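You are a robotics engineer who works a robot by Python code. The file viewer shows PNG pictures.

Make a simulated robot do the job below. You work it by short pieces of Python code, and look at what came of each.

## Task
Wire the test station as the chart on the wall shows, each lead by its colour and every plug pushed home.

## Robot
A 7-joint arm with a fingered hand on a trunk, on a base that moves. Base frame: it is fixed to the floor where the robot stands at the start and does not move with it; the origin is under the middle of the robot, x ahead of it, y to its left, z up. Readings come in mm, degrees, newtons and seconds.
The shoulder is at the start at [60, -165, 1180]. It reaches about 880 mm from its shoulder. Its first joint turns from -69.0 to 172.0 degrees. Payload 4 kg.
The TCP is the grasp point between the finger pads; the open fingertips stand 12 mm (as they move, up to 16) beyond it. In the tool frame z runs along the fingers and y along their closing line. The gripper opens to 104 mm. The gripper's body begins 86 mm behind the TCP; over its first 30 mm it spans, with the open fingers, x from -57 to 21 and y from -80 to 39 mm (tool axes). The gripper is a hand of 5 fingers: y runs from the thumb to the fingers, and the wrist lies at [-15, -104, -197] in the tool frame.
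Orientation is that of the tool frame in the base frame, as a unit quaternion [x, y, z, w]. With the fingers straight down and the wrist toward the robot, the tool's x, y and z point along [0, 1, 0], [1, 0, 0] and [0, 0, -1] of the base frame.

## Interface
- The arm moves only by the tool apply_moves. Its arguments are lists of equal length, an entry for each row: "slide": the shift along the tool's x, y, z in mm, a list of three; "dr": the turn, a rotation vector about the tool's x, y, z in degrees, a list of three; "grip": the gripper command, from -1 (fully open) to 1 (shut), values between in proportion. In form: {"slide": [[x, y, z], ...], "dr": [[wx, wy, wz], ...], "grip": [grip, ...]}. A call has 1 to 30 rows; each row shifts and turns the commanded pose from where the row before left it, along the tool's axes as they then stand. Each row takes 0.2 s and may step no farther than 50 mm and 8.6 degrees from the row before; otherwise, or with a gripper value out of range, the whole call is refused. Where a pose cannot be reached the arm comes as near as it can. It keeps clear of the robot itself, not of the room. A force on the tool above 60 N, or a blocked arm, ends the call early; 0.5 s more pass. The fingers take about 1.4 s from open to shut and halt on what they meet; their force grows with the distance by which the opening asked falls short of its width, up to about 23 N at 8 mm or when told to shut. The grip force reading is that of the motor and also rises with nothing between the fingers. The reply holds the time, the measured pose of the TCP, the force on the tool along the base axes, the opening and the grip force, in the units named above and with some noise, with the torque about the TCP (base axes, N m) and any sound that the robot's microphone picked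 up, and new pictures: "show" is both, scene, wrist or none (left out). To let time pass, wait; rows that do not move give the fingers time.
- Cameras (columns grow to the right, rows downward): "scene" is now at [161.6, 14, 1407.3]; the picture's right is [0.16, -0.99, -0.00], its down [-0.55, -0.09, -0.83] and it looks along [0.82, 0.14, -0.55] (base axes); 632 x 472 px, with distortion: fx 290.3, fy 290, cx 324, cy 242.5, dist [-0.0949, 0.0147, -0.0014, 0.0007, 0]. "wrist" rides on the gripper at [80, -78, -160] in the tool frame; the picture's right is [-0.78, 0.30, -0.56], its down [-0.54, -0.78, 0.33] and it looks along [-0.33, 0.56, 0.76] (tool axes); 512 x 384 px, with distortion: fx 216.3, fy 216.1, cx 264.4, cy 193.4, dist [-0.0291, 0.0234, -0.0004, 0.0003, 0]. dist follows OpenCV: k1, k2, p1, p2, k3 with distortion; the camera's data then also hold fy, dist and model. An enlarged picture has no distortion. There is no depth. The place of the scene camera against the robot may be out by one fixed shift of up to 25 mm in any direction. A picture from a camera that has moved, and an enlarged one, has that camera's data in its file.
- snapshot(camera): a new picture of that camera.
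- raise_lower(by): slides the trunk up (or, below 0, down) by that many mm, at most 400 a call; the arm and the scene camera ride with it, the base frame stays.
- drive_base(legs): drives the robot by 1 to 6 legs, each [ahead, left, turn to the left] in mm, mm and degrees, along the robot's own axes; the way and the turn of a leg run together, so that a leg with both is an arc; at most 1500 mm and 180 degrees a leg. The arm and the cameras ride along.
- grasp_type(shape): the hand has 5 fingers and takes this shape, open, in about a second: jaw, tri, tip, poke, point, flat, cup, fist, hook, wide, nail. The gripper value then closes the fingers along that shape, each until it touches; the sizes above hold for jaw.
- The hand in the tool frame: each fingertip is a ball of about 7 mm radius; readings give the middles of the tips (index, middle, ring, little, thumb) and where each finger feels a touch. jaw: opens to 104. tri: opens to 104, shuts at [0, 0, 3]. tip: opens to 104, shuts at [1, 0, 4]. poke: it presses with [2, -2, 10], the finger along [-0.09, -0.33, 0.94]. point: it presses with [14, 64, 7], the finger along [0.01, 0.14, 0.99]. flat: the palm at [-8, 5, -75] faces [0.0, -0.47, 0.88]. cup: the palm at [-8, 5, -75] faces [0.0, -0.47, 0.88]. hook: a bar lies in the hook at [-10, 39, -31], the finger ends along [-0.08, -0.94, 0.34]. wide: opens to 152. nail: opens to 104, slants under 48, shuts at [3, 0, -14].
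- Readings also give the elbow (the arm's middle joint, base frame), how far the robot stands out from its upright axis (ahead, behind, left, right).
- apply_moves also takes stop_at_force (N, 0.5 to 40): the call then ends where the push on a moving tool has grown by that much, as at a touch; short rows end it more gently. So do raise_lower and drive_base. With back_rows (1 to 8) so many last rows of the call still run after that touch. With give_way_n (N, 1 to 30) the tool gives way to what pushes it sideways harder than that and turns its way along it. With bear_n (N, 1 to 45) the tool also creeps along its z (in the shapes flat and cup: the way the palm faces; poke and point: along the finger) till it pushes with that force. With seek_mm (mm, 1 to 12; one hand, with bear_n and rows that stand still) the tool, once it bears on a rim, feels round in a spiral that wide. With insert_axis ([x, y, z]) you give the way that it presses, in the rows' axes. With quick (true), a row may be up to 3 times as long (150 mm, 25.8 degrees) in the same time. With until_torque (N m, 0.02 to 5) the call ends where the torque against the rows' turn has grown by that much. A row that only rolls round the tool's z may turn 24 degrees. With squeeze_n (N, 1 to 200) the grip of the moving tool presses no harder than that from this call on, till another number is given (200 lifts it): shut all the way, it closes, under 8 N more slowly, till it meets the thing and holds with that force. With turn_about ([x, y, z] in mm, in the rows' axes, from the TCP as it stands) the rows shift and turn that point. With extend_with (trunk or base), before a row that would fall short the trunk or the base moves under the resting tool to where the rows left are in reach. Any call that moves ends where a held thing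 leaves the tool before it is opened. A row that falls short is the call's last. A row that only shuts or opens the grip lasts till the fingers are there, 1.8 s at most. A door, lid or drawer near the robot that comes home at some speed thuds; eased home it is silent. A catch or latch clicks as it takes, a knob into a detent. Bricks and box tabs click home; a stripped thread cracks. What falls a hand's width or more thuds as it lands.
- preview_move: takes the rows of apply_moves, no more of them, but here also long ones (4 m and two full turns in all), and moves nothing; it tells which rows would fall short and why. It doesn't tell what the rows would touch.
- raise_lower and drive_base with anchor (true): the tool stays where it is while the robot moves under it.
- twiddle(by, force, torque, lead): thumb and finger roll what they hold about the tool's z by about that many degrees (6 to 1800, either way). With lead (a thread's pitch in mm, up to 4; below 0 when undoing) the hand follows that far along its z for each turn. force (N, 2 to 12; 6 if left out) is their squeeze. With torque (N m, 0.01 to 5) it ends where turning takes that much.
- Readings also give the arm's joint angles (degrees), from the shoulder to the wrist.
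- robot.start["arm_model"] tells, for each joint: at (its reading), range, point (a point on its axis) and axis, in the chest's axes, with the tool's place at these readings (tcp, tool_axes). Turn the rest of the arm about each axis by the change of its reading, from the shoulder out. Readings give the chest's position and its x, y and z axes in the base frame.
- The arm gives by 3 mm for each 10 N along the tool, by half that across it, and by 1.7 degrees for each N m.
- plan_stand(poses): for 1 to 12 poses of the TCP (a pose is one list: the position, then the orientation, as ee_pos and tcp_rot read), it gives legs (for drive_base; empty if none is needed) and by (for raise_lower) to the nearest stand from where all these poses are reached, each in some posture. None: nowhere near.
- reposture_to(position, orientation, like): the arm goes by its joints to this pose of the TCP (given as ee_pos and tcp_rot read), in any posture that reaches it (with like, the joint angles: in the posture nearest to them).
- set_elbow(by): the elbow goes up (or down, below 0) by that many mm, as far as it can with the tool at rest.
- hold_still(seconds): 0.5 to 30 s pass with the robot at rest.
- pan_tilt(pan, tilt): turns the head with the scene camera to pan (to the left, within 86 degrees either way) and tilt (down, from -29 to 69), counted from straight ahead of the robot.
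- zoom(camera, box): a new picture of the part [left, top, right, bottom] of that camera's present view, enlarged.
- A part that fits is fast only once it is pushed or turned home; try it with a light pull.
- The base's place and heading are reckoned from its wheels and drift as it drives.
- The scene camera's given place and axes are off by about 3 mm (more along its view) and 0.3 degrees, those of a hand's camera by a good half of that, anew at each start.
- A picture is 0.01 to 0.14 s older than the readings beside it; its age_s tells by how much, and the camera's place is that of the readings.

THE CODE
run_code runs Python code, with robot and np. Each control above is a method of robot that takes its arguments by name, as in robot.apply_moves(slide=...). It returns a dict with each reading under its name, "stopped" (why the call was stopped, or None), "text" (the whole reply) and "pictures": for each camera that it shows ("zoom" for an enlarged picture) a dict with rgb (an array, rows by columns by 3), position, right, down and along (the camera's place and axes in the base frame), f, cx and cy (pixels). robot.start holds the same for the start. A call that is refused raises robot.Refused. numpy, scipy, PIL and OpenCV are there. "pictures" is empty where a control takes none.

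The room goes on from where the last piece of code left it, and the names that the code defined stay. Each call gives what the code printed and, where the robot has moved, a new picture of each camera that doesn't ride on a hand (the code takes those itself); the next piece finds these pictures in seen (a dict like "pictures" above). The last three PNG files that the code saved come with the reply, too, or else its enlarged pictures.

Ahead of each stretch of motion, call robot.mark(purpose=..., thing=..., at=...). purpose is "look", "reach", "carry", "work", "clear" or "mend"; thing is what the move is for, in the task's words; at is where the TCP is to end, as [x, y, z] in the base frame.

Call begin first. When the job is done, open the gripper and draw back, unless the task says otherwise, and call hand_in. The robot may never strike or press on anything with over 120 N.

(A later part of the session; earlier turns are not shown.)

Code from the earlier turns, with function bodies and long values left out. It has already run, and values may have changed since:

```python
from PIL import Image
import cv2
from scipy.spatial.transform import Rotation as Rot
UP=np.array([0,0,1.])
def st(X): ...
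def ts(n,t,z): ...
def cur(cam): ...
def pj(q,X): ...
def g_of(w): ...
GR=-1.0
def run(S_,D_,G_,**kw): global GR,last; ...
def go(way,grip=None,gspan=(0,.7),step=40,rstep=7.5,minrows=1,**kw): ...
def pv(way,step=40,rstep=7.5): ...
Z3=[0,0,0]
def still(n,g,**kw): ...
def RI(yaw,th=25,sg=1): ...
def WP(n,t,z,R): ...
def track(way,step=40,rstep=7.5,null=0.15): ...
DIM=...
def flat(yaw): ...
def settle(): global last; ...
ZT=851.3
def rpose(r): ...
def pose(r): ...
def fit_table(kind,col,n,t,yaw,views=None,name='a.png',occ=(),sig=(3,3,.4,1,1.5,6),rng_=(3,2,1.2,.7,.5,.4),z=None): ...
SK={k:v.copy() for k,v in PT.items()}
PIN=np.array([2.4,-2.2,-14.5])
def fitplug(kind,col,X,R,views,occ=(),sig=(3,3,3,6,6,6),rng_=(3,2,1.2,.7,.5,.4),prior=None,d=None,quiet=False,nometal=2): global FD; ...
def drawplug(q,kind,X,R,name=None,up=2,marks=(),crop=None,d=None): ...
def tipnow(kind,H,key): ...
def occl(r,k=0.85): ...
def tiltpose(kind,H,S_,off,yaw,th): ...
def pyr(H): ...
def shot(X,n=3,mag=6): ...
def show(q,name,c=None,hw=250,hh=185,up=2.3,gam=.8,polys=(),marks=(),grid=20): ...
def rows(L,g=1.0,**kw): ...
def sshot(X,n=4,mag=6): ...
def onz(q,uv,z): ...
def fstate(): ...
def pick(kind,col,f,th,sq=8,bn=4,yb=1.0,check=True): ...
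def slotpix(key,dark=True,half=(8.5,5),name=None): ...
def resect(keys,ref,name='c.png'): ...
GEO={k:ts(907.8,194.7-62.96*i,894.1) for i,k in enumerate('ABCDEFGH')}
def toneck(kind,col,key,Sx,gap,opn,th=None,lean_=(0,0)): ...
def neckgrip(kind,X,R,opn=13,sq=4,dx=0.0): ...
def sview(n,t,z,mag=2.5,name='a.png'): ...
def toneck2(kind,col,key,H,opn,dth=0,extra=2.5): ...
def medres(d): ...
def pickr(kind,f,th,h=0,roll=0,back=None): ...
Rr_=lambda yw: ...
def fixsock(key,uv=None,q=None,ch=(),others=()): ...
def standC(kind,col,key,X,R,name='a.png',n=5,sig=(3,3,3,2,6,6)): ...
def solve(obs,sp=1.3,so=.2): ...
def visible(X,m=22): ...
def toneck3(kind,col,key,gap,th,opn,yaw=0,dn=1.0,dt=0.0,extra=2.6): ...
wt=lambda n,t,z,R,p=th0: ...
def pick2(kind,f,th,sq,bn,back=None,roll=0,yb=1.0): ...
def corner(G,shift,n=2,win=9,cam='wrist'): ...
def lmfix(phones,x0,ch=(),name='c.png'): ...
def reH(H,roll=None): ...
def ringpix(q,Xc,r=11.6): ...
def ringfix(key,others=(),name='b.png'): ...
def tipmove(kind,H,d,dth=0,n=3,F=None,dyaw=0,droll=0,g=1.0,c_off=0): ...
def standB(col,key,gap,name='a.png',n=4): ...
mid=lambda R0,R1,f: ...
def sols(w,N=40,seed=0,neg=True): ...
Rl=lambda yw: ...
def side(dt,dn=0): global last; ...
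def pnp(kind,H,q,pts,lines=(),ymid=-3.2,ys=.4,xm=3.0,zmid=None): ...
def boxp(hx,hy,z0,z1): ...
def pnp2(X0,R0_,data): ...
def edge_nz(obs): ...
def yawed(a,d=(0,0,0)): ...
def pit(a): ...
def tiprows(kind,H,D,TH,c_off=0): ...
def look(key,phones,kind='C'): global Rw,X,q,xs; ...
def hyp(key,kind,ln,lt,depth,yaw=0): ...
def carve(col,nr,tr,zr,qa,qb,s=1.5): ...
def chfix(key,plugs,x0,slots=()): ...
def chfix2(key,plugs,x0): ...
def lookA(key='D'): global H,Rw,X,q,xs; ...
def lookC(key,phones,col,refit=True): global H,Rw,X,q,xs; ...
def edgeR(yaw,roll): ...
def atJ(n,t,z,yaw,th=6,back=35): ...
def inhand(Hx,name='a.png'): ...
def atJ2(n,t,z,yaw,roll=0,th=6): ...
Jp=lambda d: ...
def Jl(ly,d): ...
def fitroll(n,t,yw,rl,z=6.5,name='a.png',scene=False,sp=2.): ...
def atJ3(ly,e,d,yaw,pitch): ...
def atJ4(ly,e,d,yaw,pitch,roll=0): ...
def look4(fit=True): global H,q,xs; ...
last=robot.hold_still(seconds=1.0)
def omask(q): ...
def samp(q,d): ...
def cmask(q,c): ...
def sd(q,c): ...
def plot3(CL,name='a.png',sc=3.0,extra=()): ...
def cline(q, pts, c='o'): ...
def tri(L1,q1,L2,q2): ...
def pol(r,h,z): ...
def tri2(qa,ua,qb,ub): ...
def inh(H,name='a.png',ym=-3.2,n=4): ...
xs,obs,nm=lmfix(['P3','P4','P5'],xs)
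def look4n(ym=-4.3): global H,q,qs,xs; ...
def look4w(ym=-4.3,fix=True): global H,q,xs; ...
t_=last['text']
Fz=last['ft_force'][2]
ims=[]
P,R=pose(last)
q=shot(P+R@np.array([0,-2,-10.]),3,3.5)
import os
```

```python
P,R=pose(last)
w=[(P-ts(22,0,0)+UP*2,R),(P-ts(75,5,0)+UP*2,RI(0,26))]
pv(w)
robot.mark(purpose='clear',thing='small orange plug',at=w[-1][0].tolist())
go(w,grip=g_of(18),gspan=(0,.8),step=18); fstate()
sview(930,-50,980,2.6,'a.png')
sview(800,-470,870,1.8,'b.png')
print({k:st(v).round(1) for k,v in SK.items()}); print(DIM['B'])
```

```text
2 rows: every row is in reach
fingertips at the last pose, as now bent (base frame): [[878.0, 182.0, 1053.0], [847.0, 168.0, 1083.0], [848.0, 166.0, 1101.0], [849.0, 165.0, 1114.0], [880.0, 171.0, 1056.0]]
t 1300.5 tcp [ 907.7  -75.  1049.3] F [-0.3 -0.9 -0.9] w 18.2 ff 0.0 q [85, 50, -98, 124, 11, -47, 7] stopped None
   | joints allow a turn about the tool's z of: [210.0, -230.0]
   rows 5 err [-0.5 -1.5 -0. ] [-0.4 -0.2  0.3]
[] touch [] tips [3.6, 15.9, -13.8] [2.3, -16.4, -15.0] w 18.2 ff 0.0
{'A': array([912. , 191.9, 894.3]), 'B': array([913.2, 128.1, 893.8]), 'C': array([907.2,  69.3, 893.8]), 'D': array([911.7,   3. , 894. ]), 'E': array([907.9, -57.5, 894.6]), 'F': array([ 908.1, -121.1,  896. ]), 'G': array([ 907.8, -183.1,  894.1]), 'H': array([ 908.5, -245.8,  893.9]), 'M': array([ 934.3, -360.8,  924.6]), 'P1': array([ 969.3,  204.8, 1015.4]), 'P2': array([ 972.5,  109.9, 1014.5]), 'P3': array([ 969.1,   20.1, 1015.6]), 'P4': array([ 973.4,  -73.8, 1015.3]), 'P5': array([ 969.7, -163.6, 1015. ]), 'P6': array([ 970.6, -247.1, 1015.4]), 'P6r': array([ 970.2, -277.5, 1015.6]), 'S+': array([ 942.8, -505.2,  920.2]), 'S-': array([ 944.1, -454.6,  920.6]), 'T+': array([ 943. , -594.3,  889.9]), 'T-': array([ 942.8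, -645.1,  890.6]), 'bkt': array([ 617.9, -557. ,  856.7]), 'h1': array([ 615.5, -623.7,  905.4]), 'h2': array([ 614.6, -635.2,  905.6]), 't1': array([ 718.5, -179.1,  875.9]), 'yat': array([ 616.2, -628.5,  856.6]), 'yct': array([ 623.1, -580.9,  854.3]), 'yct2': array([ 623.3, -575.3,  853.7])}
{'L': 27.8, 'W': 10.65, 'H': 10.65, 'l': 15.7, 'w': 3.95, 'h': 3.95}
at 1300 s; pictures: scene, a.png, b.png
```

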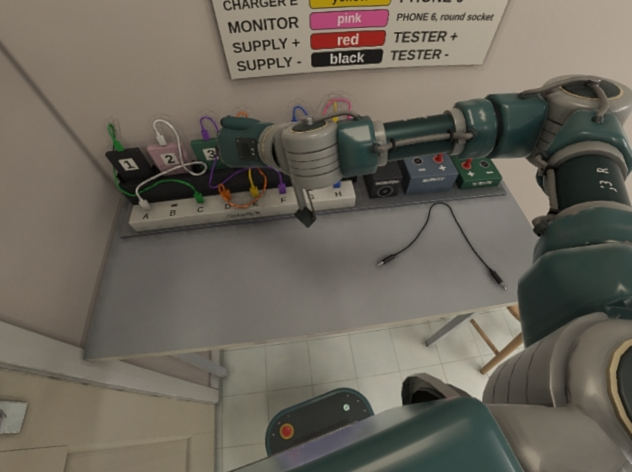

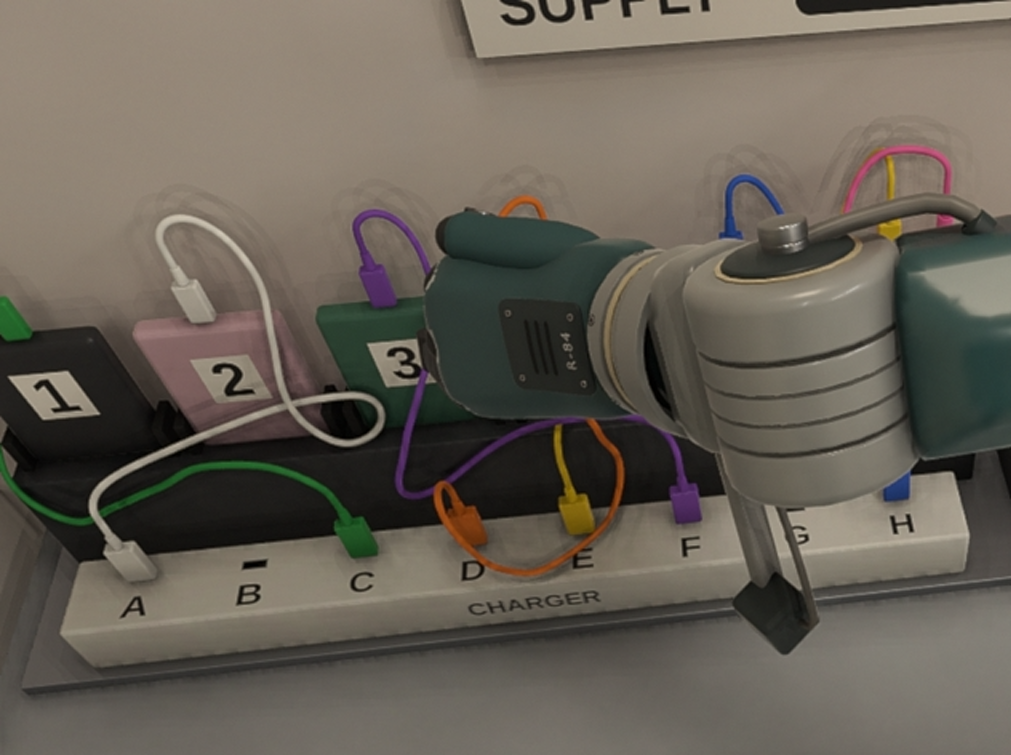

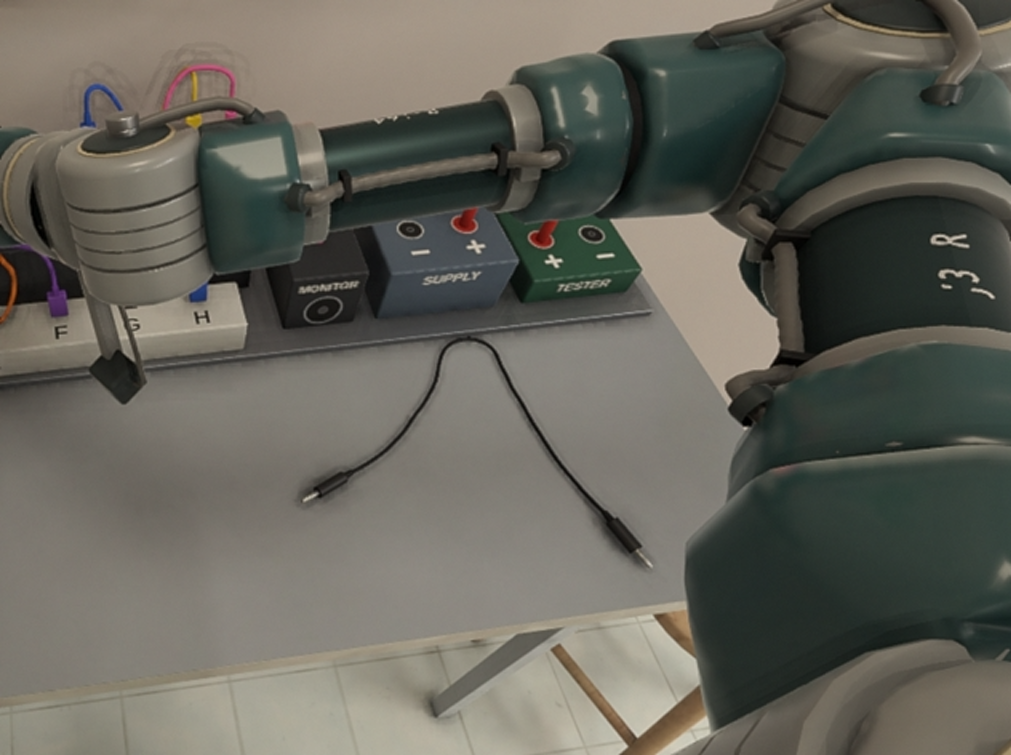

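```python
fL=fit_table('B','black',720,-319,113,name='a.png'); fR=fit_table('B','black',636,-556,195,name='b.png')
for k in ('S-','T-'):
    qq=sshot(SK[k]); u,Xr,r,e=ringpix(qq,SK[k]); print(k,st(Xr),r,e)
HB=(np.array([2.4+15,-4.2,-13.5+1.5]),Rot.from_euler('y',-6,degrees=True).as_matrix())
hv=pickr('B',fL,6,18,7,15)
w=[WP(800,-200,990,mid(RI(0,26),hv[1],.5)),hv]
w+= [pickr('B',fL,6,60,7,15), WP(860,-420,990,RI(-30,50)), tiltpose('B',HB,SK['S-'],(0,0,3),-25,28),tiltpose('B',HB,SK['S-'],(0,0,-5),-25,10)]
pv(w); track(w)
```

```text
fit d [ 1.4 -0.3 -0.1 -0.3 -1.7  1.1] n 164 med 0.34 px
black B [ 719.8 -317.6  856.5] yaw 114.1 pitch 1.7 roll -0.3
fit d [ 1.8 -3.  -0.1 -0.1  1.5  1.7] n 182 med 0.20 px
black B [ 633.5 -553.6  856.6] yaw 196.7 pitch -1.5 roll -0.1
S- [ 943.3 -451.5  920.6] 11.565879937767232 0.02954397057234015
T- [ 942.4 -643.6  890.6] 11.515759508071227 0.03359140634991942
28 rows: every row is in reach
fingertips at the last pose, as now bent (base frame): [[1037.0, -152.0, 945.0], [1004.0, -167.0, 963.0], [997.0, -169.0, 980.0], [993.0, -169.0, 992.0], [1031.0, -183.0, 946.0]]
0 [ 908.  -75. 1049.] [ 82.  50. -95. 123.  12. -46.   5.] e0 0 wr [ 738. -180. 1150.] el [ 695. -495. 1191.]
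3 [ 866. -125. 1026.] [ 74.  57. -86. 132.  18. -57.  14.] e0 0 wr [ 702. -208. 1154.] el [ 666. -526. 1168.]
6 [ 821. -186.  990.] [ 65.  66. -80. 138.  25. -61.  27.] e0 0 wr [ 678. -250. 1149.] el [ 621. -565. 1161.]
9 [ 773. -258.  933.] [ 54.  80. -78. 140.  30. -53.  40.] e0 0 wr [ 662. -314. 1118.] el [ 553. -609. 1181.]
12 [ 731. -325.  869.] [ 44.  90. -79. 134.  38. -38.  49.] e0 0 wr [ 659. -386. 1071.] el [ 504. -628. 1214.]
15 [ 729. -334.  919.] [ 46.  96. -71. 137.  53. -43.  41.] e0 0 wr [ 661. -393. 1124.] el [ 483. -633. 1239.]
18 [ 774. -366.  960.] [ 46.  99. -66. 137.  49. -41.  24.] e0 0 wr [ 668. -405. 1153.] el [ 468. -634. 1256.]
21 [ 847. -412.  979.] [ 44.  99. -63. 127.  46. -29.   2.] e0 0 wr [ 705. -444. 1149.] el [ 470. -634. 1257.]
24 [ 952. -455.  955.] [ 43.  89. -68. 108.   7. -16.  14.] e0 0 wr [ 767. -481. 1079.] el [ 513. -626. 1209.]
27 [ 964. -459.  946.] [ 28.  84. -63. 105. -55. -31.  55.] e0 0 wr [ 749. -474. 1007.] el [ 522. -620. 1179.]
28 [ 960. -458.  946.] [ 27.  83. -64. 105. -59. -34.  56.] e0 0 wr [ 743. -471.  995.] el [ 522. -620. 1175.]
at 1300 s; pictures: scene, a.png, b.png
```

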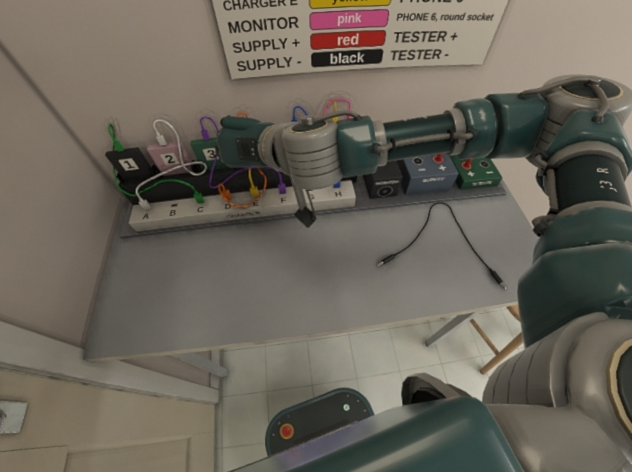

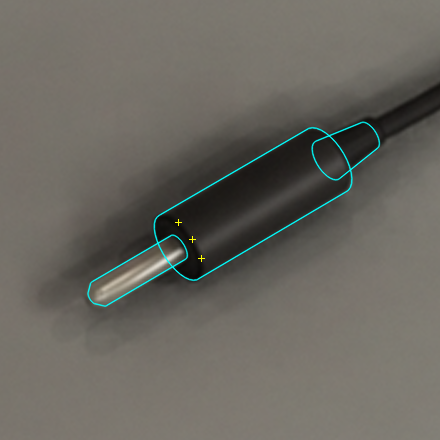

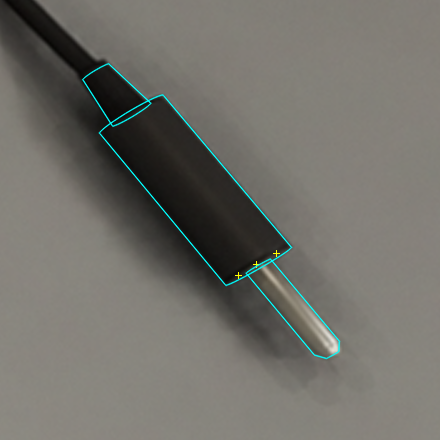

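```python
SK['S-']=ts(943.3,-451.5,920.6); SK['T-']=ts(942.4,-643.6,890.6)
hv=pickr('B',fR,6,18,7,15)
w=[WP(860,-420,990,RI(-25,30)),WP(740,-500,950,mid(RI(-25,30),hv[1],.6)),hv]
w+= [pickr('B',fR,6,60,7,15), WP(850,-630,970,RI(20,50)), tiltpose('B',HB,SK['T-'],(0,0,3),22,30),tiltpose('B',HB,SK['T-'],(0,0,-5),22,14)]
pv(w); track(w)
print(robot.start['arm_model'])
```

```text
30 rows: would fall short: row 27, 28, 29, 30 (row 27: the arm is stretched; short by 24.0 mm and 4.0 degrees; the last pose is in reach with the trunk moved by -100.0 mm; with extend_with the robot looks for a place from which the rows are in reach)
fingertips at the last pose, as now bent (base frame): [[1073.0, -335.0, 914.0], [1062.0, -369.0, 934.0], [1060.0, -374.0, 951.0], [1058.0, -377.0, 963.0], [1092.0, -361.0, 915.0]]
0 [ 908.  -75. 1049.] [ 82.  50. -95. 123.  12. -46.   5.] e0 0 wr [ 738. -180. 1150.] el [ 695. -495. 1191.]
3 [ 913. -198. 1032.] [ 74.  69. -89. 128.  11. -39.   2.] e0 0 wr [ 733. -282. 1136.] el [ 613. -576. 1185.]
6 [ 900. -316. 1012.] [ 63.  86. -84. 129.   4. -30.   9.] e0 0 wr [ 713. -375. 1119.] el [ 527. -621. 1206.]
9 [ 879. -405.  991.] [ 55.  97. -84. 128. -11. -26.  27.] e0 0 wr [ 687. -438. 1101.] el [ 474. -635. 1237.]
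12 [ 843. -460.  970.] [ 27. 108. -60. 122.  19.  -5.   7.] e0 0 wr [ 688. -506. 1125.] el [ 455. -627. 1308.]
15 [ 774. -488.  948.] [ -5. 126. -47. 117.  23.  20.  12.] e0 0 wr [ 687. -553. 1144.] el [ 507. -570. 1409.]
18 [ 694. -527.  900.] [-19. 126. -47. 109.   6.  37.  23.] e0 0 wr [ 688. -598. 1112.] el [ 550. -559. 1399.]
21 [ 649. -549.  885.] [-25. 123. -42. 102. -12.  50.  36.] e0 0 wr [ 707. -614. 1091.] el [ 566. -566. 1375.]
24 [ 699. -568.  938.] [ -0. 119. -53.  97. -12.  58.  27.] e0 0 wr [ 702. -662. 1141.] el [ 495. -594. 1376.]
27 [ 822. -612.  959.] [  4. 100. -39.  68. -15.  74.  20.] e0 0 wr [ 767. -739. 1134.] el [ 501. -626. 1273.]
30 [ 944. -631.  929.] [ 57.  60. -31.   7. -64. 101.   3.] e2 0 wr [ 841. -780. 1060.] el [ 636. -547. 1139.]
33 [ 961. -632.  915.] [ 45.  58. -22.   8. -49.  99. -11.] e17 2 wr [ 813. -778.  997.] el [ 619. -548. 1105.]
34 [ 958. -633.  915.] [ 43.  58. -20.   8. -46. 100. -14.] e18 3 wr [ 806. -780.  988.] el [ 615. -548. 1100.]
{'at': [89.4, 49.13, -45.47, 114.06, -107.15, 111.72, -127.9], 'range': [[-66.0, 170.0], [-23.0, 147.0], [-147.0, 147.0], [2.0, 144.0], [-164.0, 164.0], [-115.0, 115.0], [-172.0, 172.0]], 'point': [[57.2, -91.7, 0.3], [57.2, -161.7, 0.5], [123.9, -238.8, 0.2], [290.6, -409.4, 13.3], [330.6, -344.0, 84.1], [380.8, -183.9, 222.6], [414.0, -184.1, 178.8]], 'axis': [[0.0, -1.0, 0.0028], [-0.0081, -0.0028, -1.0], [0.6543, -0.7562, -0.0032], [-0.5245, -0.4569, 0.7184], [0.2307, 0.736, 0.6364], [-0.6284, 0.6121, -0.4801], [0.6048, -0.0037, -0.7963]], 'slides': [False, False, False, False, False, False, False], 'tcp': [486.0, -169.8, 25.7], 'tool_axes': [[0.0, 1.0, -0.0046], [1.0, 0.0, 0.0038], [0.0038, -0.0046, -1.0]]}
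at 1300 s; pictures: scene
```

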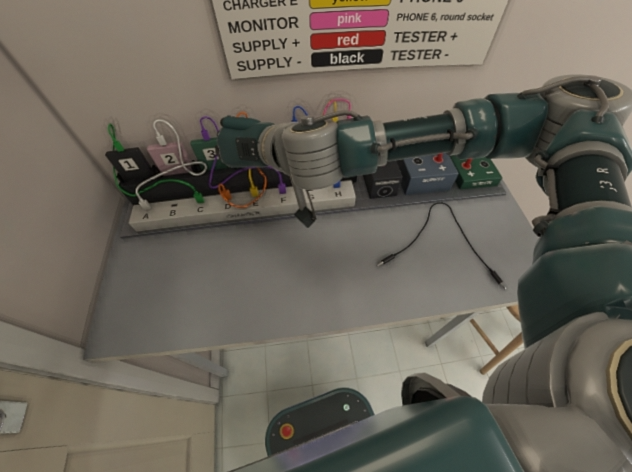

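```python
hv=pickr('B',fL,6,18,7,15)
w=[WP(830,-50,1030,mid(RI(0,26),hv[1],.25)),WP(755,-15,975,mid(RI(0,26),hv[1],.65))]
pv(w); track(w)
robot.mark(purpose='reach',thing='black lead, left plug',at=pickr('B',fL,6,0,7,15)[0].tolist())
go(w,step=35)
side(-335)
```

```text
9 rows: every row is in reach
fingertips at the last pose, as now bent (base frame): [[737.0, 215.0, 978.0], [728.0, 194.0, 1011.0], [738.0, 184.0, 1024.0], [744.0, 178.0, 1033.0], [723.0, 186.0, 976.0]]
0 [ 908.  -75. 1049.] [ 82.  50. -95. 123.  12. -46.   5.] e0 0 wr [ 738. -180. 1150.] el [ 695. -495. 1191.]
3 [ 852.  -54. 1027.] [ 73.  42. -86. 129.  17. -68.  17.] e0 0 wr [ 688. -136. 1156.] el [ 712. -455. 1149.]
6 [797. -32. 993.] [ 67.  33. -81. 129.  21. -85.  35.] e0 0 wr [ 656.  -95. 1155.] el [ 722. -406. 1111.]
9 [762. -17. 962.] [ 65.  28. -81. 127.  26. -91.  52.] e0 0 wr [ 647.  -74. 1145.] el [ 722. -381. 1094.]
t 1302.8 tcp [762.2 -13.9 964.4] F [ 0.3  0.1 -1. ] w 18.2 ff 0.2 q [69, 28, -85, 127, 28, -89, 56] stopped None
   | joints allow a turn about the tool's z of: [100.0, -230.0]
   rows 9 err [0.2 3.2 2.3] [ 0.2  0.3 -0. ]
t 1305.4 tcp [ 763.9 -348.8  962.9] F [-0.2  0.5 -0.6] w 18.2 ff 0.2 q [69, 28, -85, 127, 28, -89, 56] stopped None
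[447.6, -374.6, 28.6]
at 1305 s; pictures: scene
```

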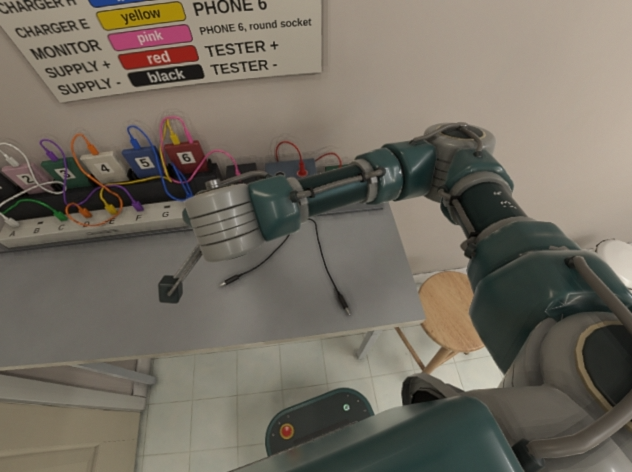

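```python
fL0,fR0=fL,fR
fL=fit_table('B','black',*fL,name='a.png',rng_=(6,4,3,2,1.2,.7,.5,.4),sig=(5,5,.4,1,1.5,6)); fR=fit_table('B','black',*fR,name='b.png',rng_=(6,4,3,2,1.2,.7,.5,.4),sig=(5,5,.4,1,1.5,6))
hv=pickr('B',fL,6,16,7,15)
w=[WP(738,-335,915,mid(pose(last)[1],hv[1],.7)),hv]
pv(w); track(w)
go(w,step=25); settle()
fL=fit_table('B','black',*fL,views=['wrist'],occ=occl(last),name='c.png')
```

```text
fit d [-2.1  2.1 -0.1 -0.1  0.5 -0.7] n 167 med 0.24 px
black B [ 718.8 -320.4  856.6] yaw 113.3 pitch -0.5 roll -0.1
fit d [ 1.5  2.5 -0.1 -0.   0.8 -0.7] n 177 med 0.30 px
black B [ 632.8 -556.4  856.5] yaw 196.0 pitch -0.8 roll -0.0
6 rows: every row is in reach
fingertips at the last pose, as now bent (base frame): [[803.0, -108.0, 873.0], [800.0, -131.0, 907.0], [810.0, -145.0, 914.0], [817.0, -154.0, 919.0], [779.0, -130.0, 878.0]]
0 [ 764. -349.  963.] [ 70.  28. -86. 126.  28. -88.  56.] e0 0 wr [ 650. -407. 1147.] el [ 734. -715. 1122.]
3 [ 747. -339.  919.] [ 65.  27. -86. 122.  32. -86.  69.] e0 0 wr [ 662. -397. 1117.] el [ 725. -711. 1096.]
6 [ 725. -335.  860.] [ 57.  28. -85. 117.  31. -81.  79.] e0 0 wr [ 667. -400. 1066.] el [ 704. -718. 1058.]
t 1307.0 tcp [ 724.9 -336.4  860. ] F [-0.2 -0.3  0.5] w 18.2 ff 0.0 q [53, 27, -81, 118, 29, -84, 76] stopped None
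   | joints allow a turn about the tool's z of: [100.0, -230.0]
   rows 6 err [-0.5 -1.6  0.2] [ 0.   0.1 -0. ]
fit d [-0.2  0.6 -0.5 -0.7  0.6 -0. ] n 138 med 0.41 px
black B [ 718.3 -320.8  856.1] yaw 113.3 pitch -0.6 roll -0.7
at 1307 s; pictures: scene, a.png, b.png, c.png
```

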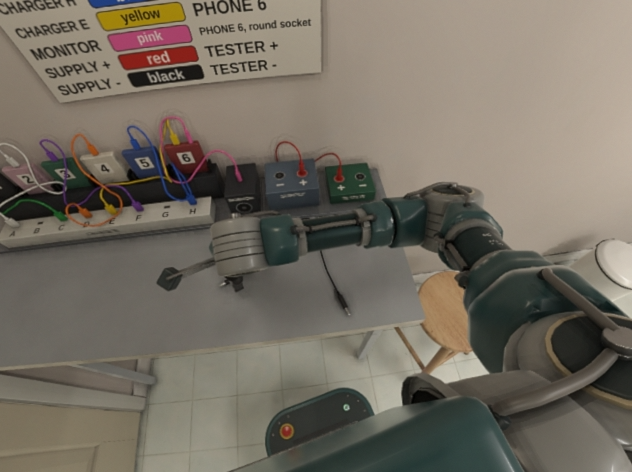

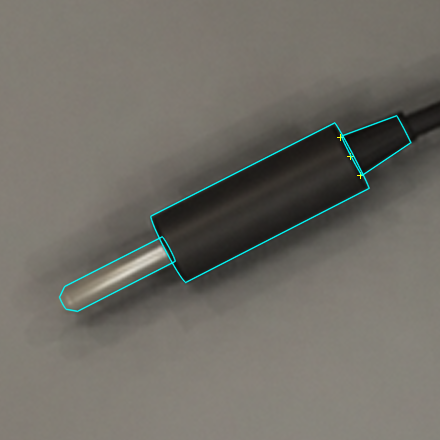

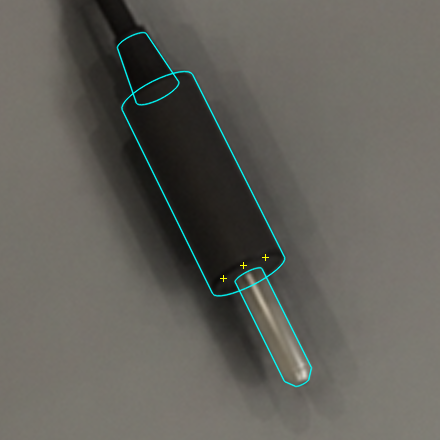

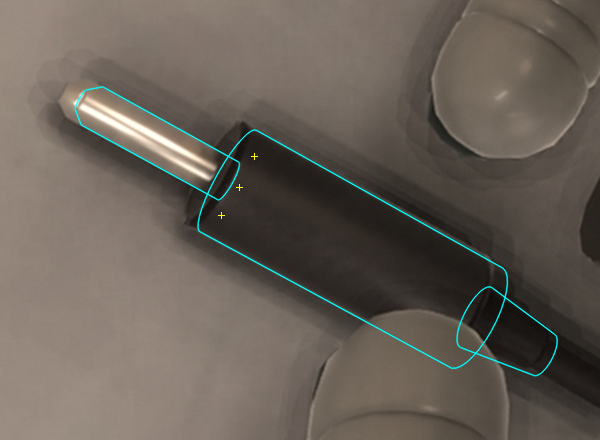

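```python
for k in ('S-','T-','S+','T+'):
    qq=sshot(SK[k]); u,Xr,r,e=ringpix(qq,SK[k]); print(k,st(Xr),round(r,2),round(e,2))
    if k[1]=='-': SK[k]=Xr
fL=fit_table('B','black',fL[0]-.6,fL[1]+1.4,fL[2],views=['wrist'],occ=occl(last),name='c.png',rng_=(1.2,.8,.7,.5,.4))
w=pickr('B',fL,12,4,0,34.8); w=(w[0]+w[1][:,1]*1.0,w[1]); pv([w])
robot.mark(purpose='reach',thing='black lead, left plug, by its neck',at=pickr('B',fL,12,0,0,34.8)[0].tolist())
go([w],step=10,rstep=4)
rows([(0,0,-1.4)]*6,g=GR,stop_at_force=2.2); settle(); fstate()
def tabB(f,name='b.png'):
    P,R=pose(last); X0=ts(f[0],f[1],ZT+5.3); q=shot(X0-flat(f[2])[:,0]*14,4,5)
    X,Rp=fitplug('B','black',X0,flat(f[2]),[q],occl(last),sig=(3,3,.3,.3,1.5,6),rng_=(2,1.2,.8,.7,.5,.4),nometal=0)
    print('shoulder in tool',R.T@(X-Rp[:,0]*27.8-P),'axis',R.T@Rp[:,0]*57.3,'pin',st(P+R@PIN))
    q2=dict(q); q2['rgb']=np.clip((q['rgb']/q['rgb'].max())**.6*255,0,255)
    drawplug(q2,'B',X,Rp,name,up=2.3,crop=(1150,820)); return X,Rp
X,Rp=tabB(fL)
```

```text
S- [ 942.7 -454.6  920.6] 11.53 0.03
T- [ 942.  -646.7  890.6] 11.51 0.03
S+ [ 943.  -506.6  920.2] 11.55 0.02
T+ [ 943.1 -594.7  889.9] 11.53 0.02
fit d [ 0.1 -0.  -0.7  0.5  1.1 -0.2] n 150 med 0.32 px
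black B [ 717.7 -319.3  855.9] yaw 113.1 pitch -1.1 roll 0.5
2 rows: every row is in reach
fingertips at the last pose, as now bent (base frame): [[815.0, -121.0, 863.0], [811.0, -148.0, 893.0], [820.0, -163.0, 898.0], [827.0, -173.0, 902.0], [791.0, -142.0, 864.0]]
t 1308.6 tcp [ 734.1 -349.4  848.5] F [-0.5  0.2  0.6] w 18.2 ff 0.1 q [47, 34, -80, 121, 19, -73, 80] stopped None
   | joints allow a turn about the tool's z of: [100.0, -60.0]
   rows 3 err [0.1 0.  0.6] [0.3 0.  0. ]
t 1310.3 tcp [ 735.  -350.1  843.5] F [1.2 0.2 2.2] w 17.9 ff 0.1 q [46, 34, -81, 120, 18, -72, 80] stopped stopped in row 6: the force on the tool changed by as much as was asked; the commanded pose now lies on the row's line, as far along as the tool got
   | touch: [-, -, -, -, [-2.0, -18.0, -7.7]]
   | joints allow a turn about the tool's z of: [100.0, -60.0]
   | stopped in row 6: the force on the tool changed by as much as was asked; the commanded pose now lies on the row's line, as far along as the tool got
['mean force: [0.51, -0.37, 2.21]'] touch [[-1.5, -16.9, -6.8]] tips [3.6, 15.9, -13.8] [1.9, -18.2, -14.0] w 17.9 ff 0.1
fit d [-2.  -0.9 -0.3  0.  -1.1  1.3] n 157 med 0.28 px
shoulder in tool [  7.8  -2.3 -10.8] axis [56.2 -1.3 11.2] pin [ 733.2 -351.6  858.2]
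at 1311 s; pictures: scene, c.png, b.png
```

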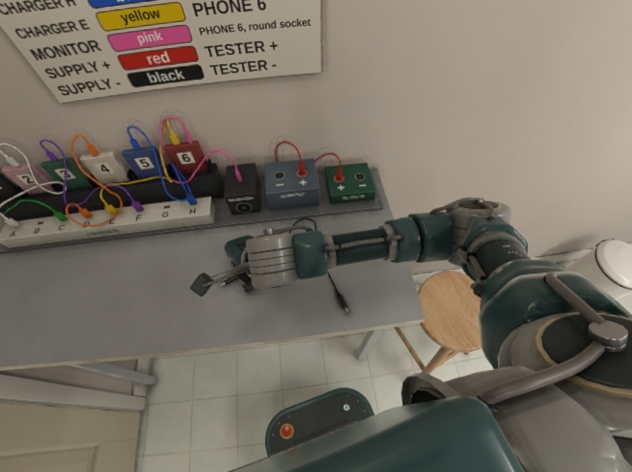

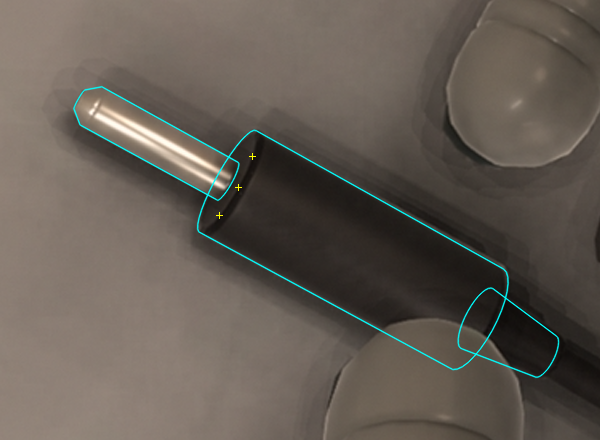

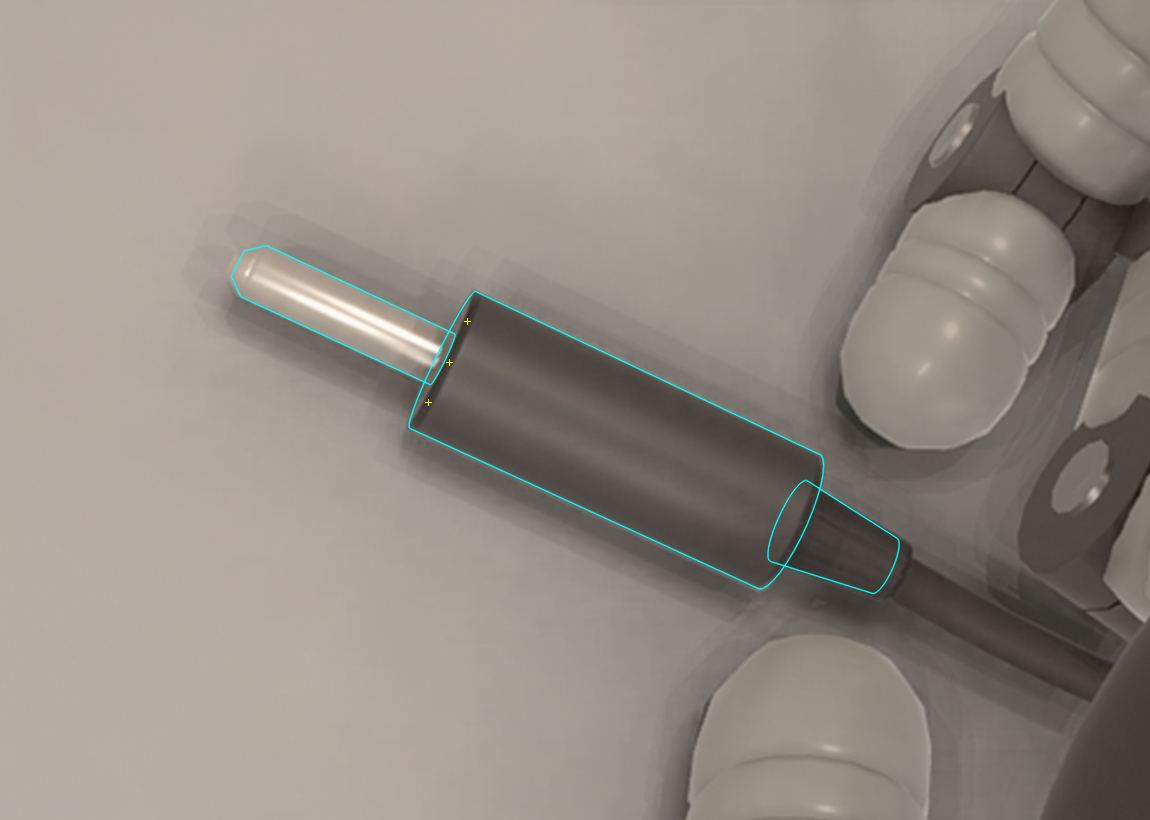

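```python
P,R=pose(last); Rr=rpose(last)[1]
d=R.T@(-Rp[:,0]*1.5+UP*.2)+np.array([0,1.0,0])
run([d,Z3],[Z3]*2,[GR]*2)
still(3,1.0,squeeze_n=6,bear_n=2.6,insert_axis=(Rr.T@-UP).tolist()); fstate()
P,R=pose(last); a=R.T@Rp[:,0]; HB=(np.array([9.3,-3.5,-10.6])+a*27.8,Rot.from_rotvec(np.cross([1,0,0],a)).as_matrix())
def inB(H,name='a.png',ym=None,n=4,views=(),ys=.15):
    P0,R0=pose(last); X,Rq=P0+R0@H[0],R0@H[1]; q=shot(X-Rq[:,0]*10,n,5)
    tc=[t for t in (last.get('touch') or []) if t is not None]
    ym=np.mean([t[1] for t in tc])-1.9 if ym is None else ym
    def pr(X,R):
        x=R0.T@(X-P0); a=R0.T@R[:,0]; p=x+a*(3-x[0])/a[0]; return np.array([(p[1]-ym)/ys])
    X,Rq=fitplug('B','black',X,Rq,[q]+list(views),occl(last),sig=(2,2,3,.3,8,8),prior=pr,nometal=0)
    H=(R0.T@(X-P0),R0.T@Rq); a=H[1][:,0]
    print('ym',round(ym,1),'front',H[0],'shoulder',H[0]-a*27.8,'at pinch',H[0]+a*(3-H[0][0])/a[0],'tip',H[0]+a*15.7,'pyr',pyr(H))
    q2=dict(q); q2['rgb']=np.clip((q['rgb']/q['rgb'].max())**.6*255,0,255)
    drawplug(q2,'B',X,Rq,name,up=2.3,crop=(1150,820)); return H
HB=inB(HB)
robot.mark(purpose='carry',thing='black plug to SUPPLY minus',at=tiltpose('B',HB,SK['S-'],(0,0,3),-25,25)[0].tolist())
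if last.get('touch') and sum(t is not None for t in last['touch'])>=2:
    rows([(0,0,2),(0,0,5),(0,0,9)],1.0); settle(); fstate(); HB=inB(HB,'b.png')
```

```text
t 1311.3 tcp [ 735.6 -350.1  843.5] F [ 0.2 -0.2  2.2] w 17.9 ff 0.0 q [47, 34, -80, 120, 19, -72, 79] stopped None
   | touch: [-, -, -, -, [-0.5, -14.4, -7.1]]
   | joints allow a turn about the tool's z of: [100.0, -60.0]
t 1313.7 tcp [ 735.3 -349.5  842.7] F [-0.4  0.6  2.6] w 0.6 ff 6.0 q [46, 34, -80, 120, 18, -72, 79] stopped None
   | mean force: [-0.33, 0.38, 2.66]
   | touch: [[3.2, 1.2, -12.5], -, -, -, [1.9, -5.1, -11.1]]
   | joints allow a turn about the tool's z of: [100.0, -60.0]
['mean force: [-0.33, 0.38, 2.66]'] touch [[3.2, 1.2, -12.5], [1.9, -5.1, -11.1]] tips [3.8, 4.7, -13.8] [3.4, -10.2, -16.5] w 0.6 ff 6.0
fit d [-1.  -1.9  1.1  0.  -1.3 -2.5] n 153 med 0.26 px
ym -3.8 front [35.3 -5.9 -4.4] shoulder [  8.2  -4.2 -10.3] at pinch [  3.   -3.8 -11.5] tip [50.7 -7.  -1. ] pyr [12.3 -3.7 -0.2]
t 1314.8 tcp [ 736.5 -352.2  858.3] F [-0.  -0.8 -0.3] w 0.1 ff 5.8 q [48, 34, -79, 122, 20, -74, 79] stopped None
   | touch: [[3.6, -0.8, -12.7], -, -, -, [3.6, -4.7, -12.5]]
   | joints allow a turn about the tool's z of: [100.0, -60.0]
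['mean force: [-0.22, 0.36, -0.06]'] touch [[4.1, -0.3, -13.2], [3.3, -4.7, -13.1]] tips [3.8, 4.7, -13.8] [1.6, -10.0, -14.9] w 0.1 ff 5.9
fit d [-0.  -0.6  4.1 -0.  -8.3  0.1] n 118 med 0.32 px
ym -4.4 front [34.4 -6.5 -0.3] shoulder [  8.4  -4.8 -10.2] at pinch [  3.   -4.4 -12.2] tip [49.  -7.4  5.2] pyr [20.7 -3.5 -0.7]
at 1315 s; pictures: scene, a.png, b.png
```

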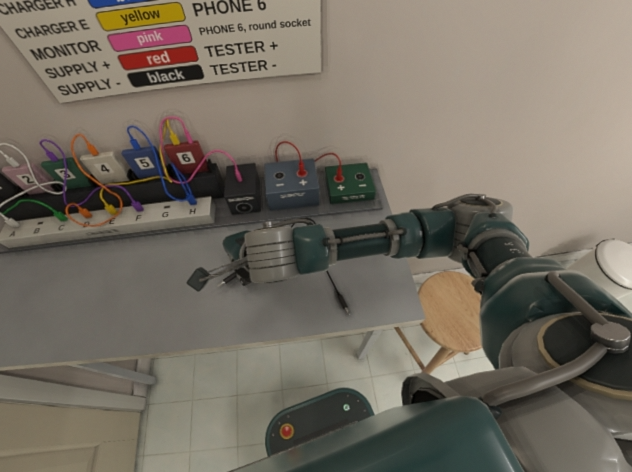

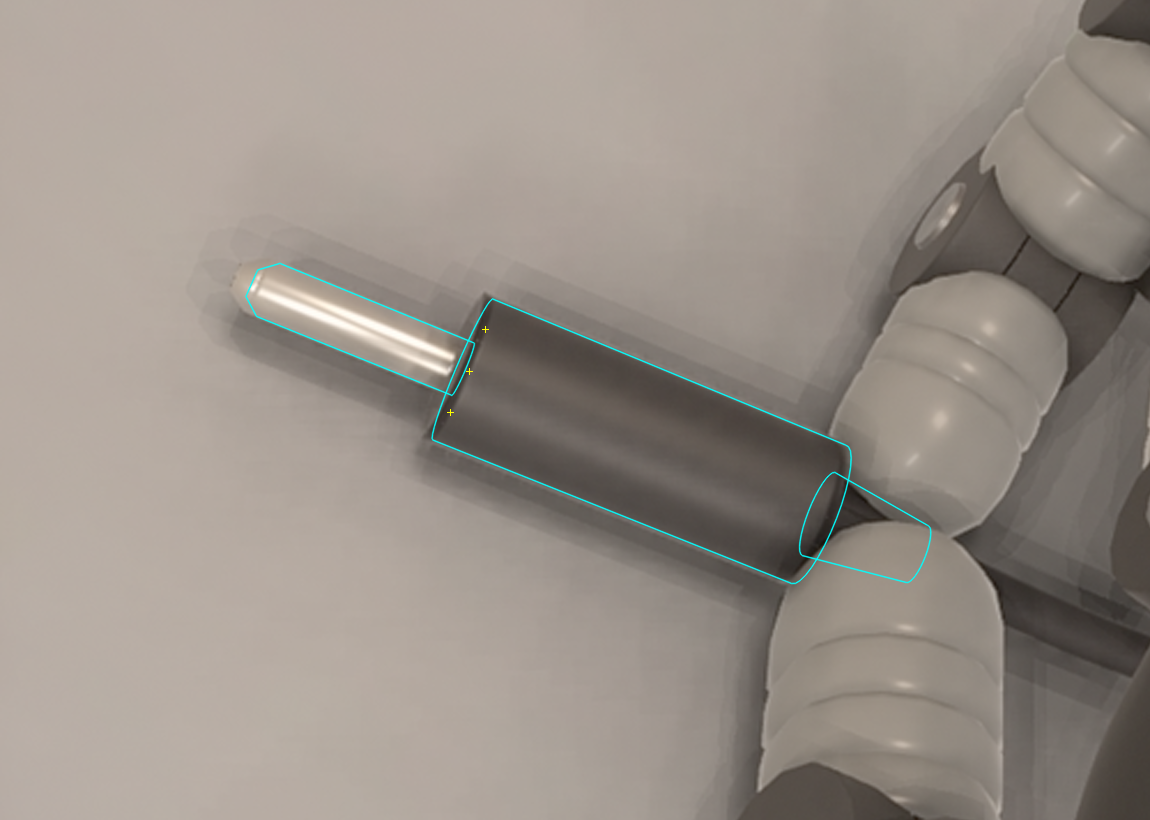

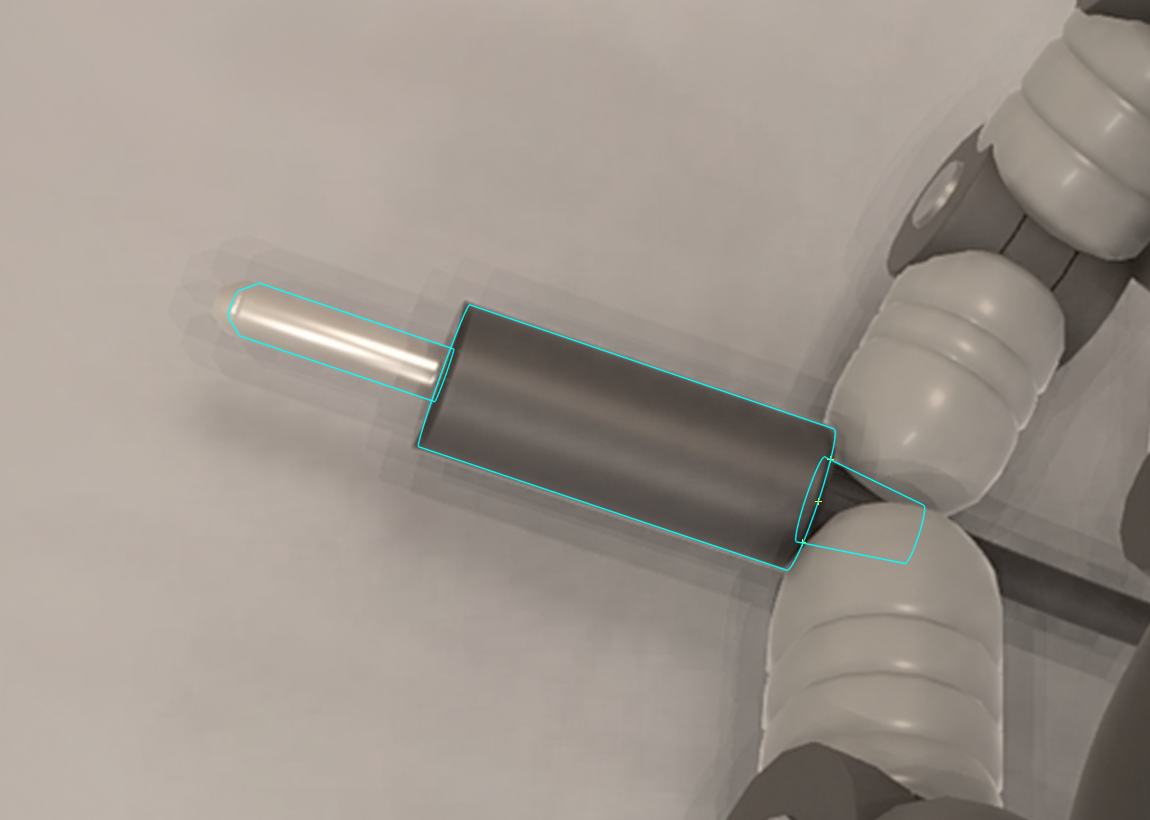

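```python
w=[WP(750,-362,930,RI(-58,72)),WP(830,-410,1000,RI(-32,50)),tiltpose('B',HB,SK['S-'],(-22,6,22),-18,32)]
pv(w); track(w)
go(w,step=28,rstep=6); settle(); fstate()
HB=inB(HB,'b.png')
sview(900,-480,950,2.6,'a.png')
```

```text
12 rows: every row is in reach
fingertips at the last pose, as now bent (base frame): [[1016.0, -160.0, 991.0], [984.0, -167.0, 1025.0], [986.0, -169.0, 1043.0], [988.0, -170.0, 1056.0], [1015.0, -175.0, 994.0]]
0 [ 737. -352.  858.] [ 47.  35. -79. 122.  21. -73.  78.] e0 0 wr [ 662. -445. 1048.] el [ 666. -765. 1031.]
3 [ 746. -360.  896.] [ 58.  27. -84. 122.  23. -93.  69.] e0 0 wr [ 647. -401. 1092.] el [ 707. -715. 1063.]
6 [ 780. -383.  953.] [ 75.  27. -93. 125.  28. -95.  56.] e0 0 wr [ 649. -400. 1134.] el [ 740. -708. 1140.]
9 [ 857. -420.  990.] [ 81.  38. -97. 124.  23. -79.  32.] e0 0 wr [ 696. -451. 1143.] el [ 729. -768. 1181.]
12 [ 943. -448.  987.] [ 75.  46. -94. 115.   8. -59.  16.] e0 0 wr [ 760. -498. 1104.] el [ 704. -809. 1159.]
t 1318.8 tcp [ 942.8 -446.4  987.9] F [-0.1  0.1 -0.1] w 0.0 ff 5.0 q [78, 45, -98, 116, 8, -60, 18] stopped None
   | touch: [[3.9, 0.0, -12.2], -, -, -, [2.7, -4.5, -12.1]]
   | joints allow a turn about the tool's z of: [200.0, -220.0]
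   rows 15 err [-0.7  1.8  1. ] [-0.1 -0.2 -0.1]
['mean force: [-0.06, -0.57, -0.23]'] touch [[4.2, 0.1, -12.2], [3.1, -4.8, -11.8]] tips [3.3, 5.1, -12.9] [1.6, -10.0, -14.9] w 0.0 ff 4.8
fit d [ 0.1  0.5 -5.8 -0.  11.2  0.7] n 155 med 0.24 px
ym -4.2 front [36.5 -6.1 -5.7] shoulder [  9.2  -4.6 -10.3] at pinch [  3.   -4.3 -11.3] tip [52.  -6.9 -3.1] pyr [ 9.5 -2.9 -0.1]
at 1319 s; pictures: scene, b.png, a.png
```

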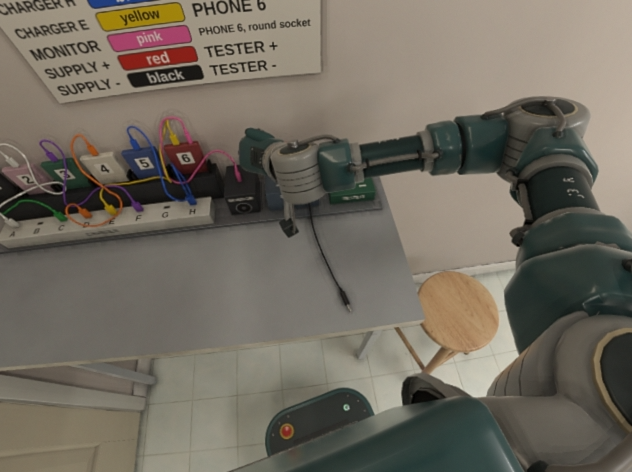

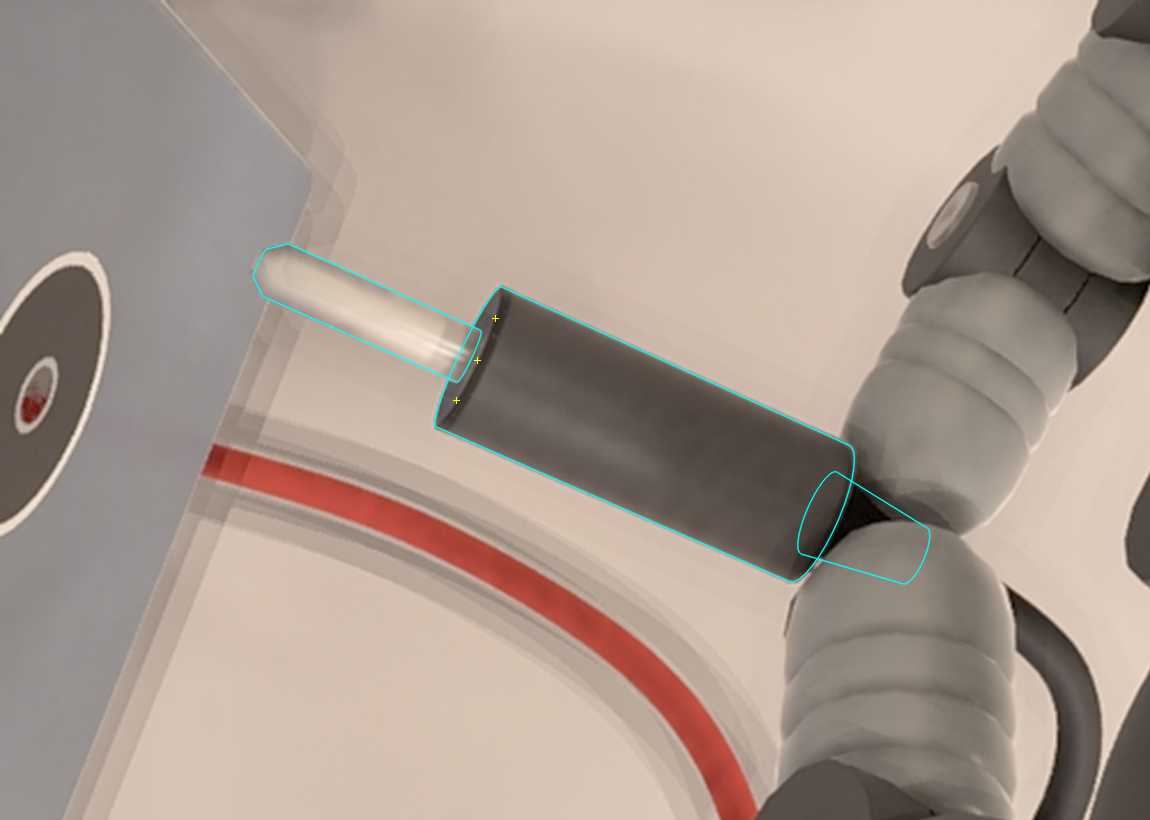

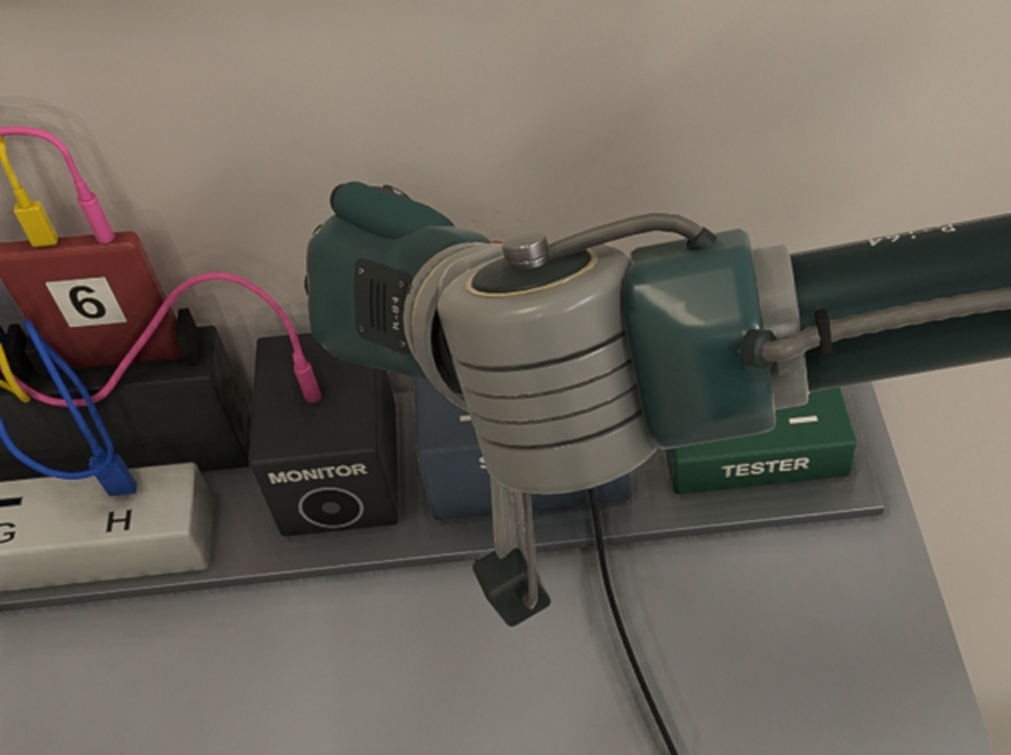

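```python
Image.fromarray(cv2.resize(np.asarray(cur('wrist')['rgb']),None,fx=2.2,fy=2.2,interpolation=cv2.INTER_CUBIC)).save('a.png')
o=ringfix('S-',('S+',)); tipnow('B',HB,'S-')
```

```text
S- on z [-0.2  0.1  0. ] by radius [-0.9  0.   0.3] r 11.52 e 0.02
S+ on z [ 0.5 -1.6  0. ] by radius [-1.9 -1.2  1. ] r 11.62 e 0.03
tip-socket [-31.9  10.8  24.5] axis [-21.4   3.9]
at 1319 s; pictures: a.png, b.png
```

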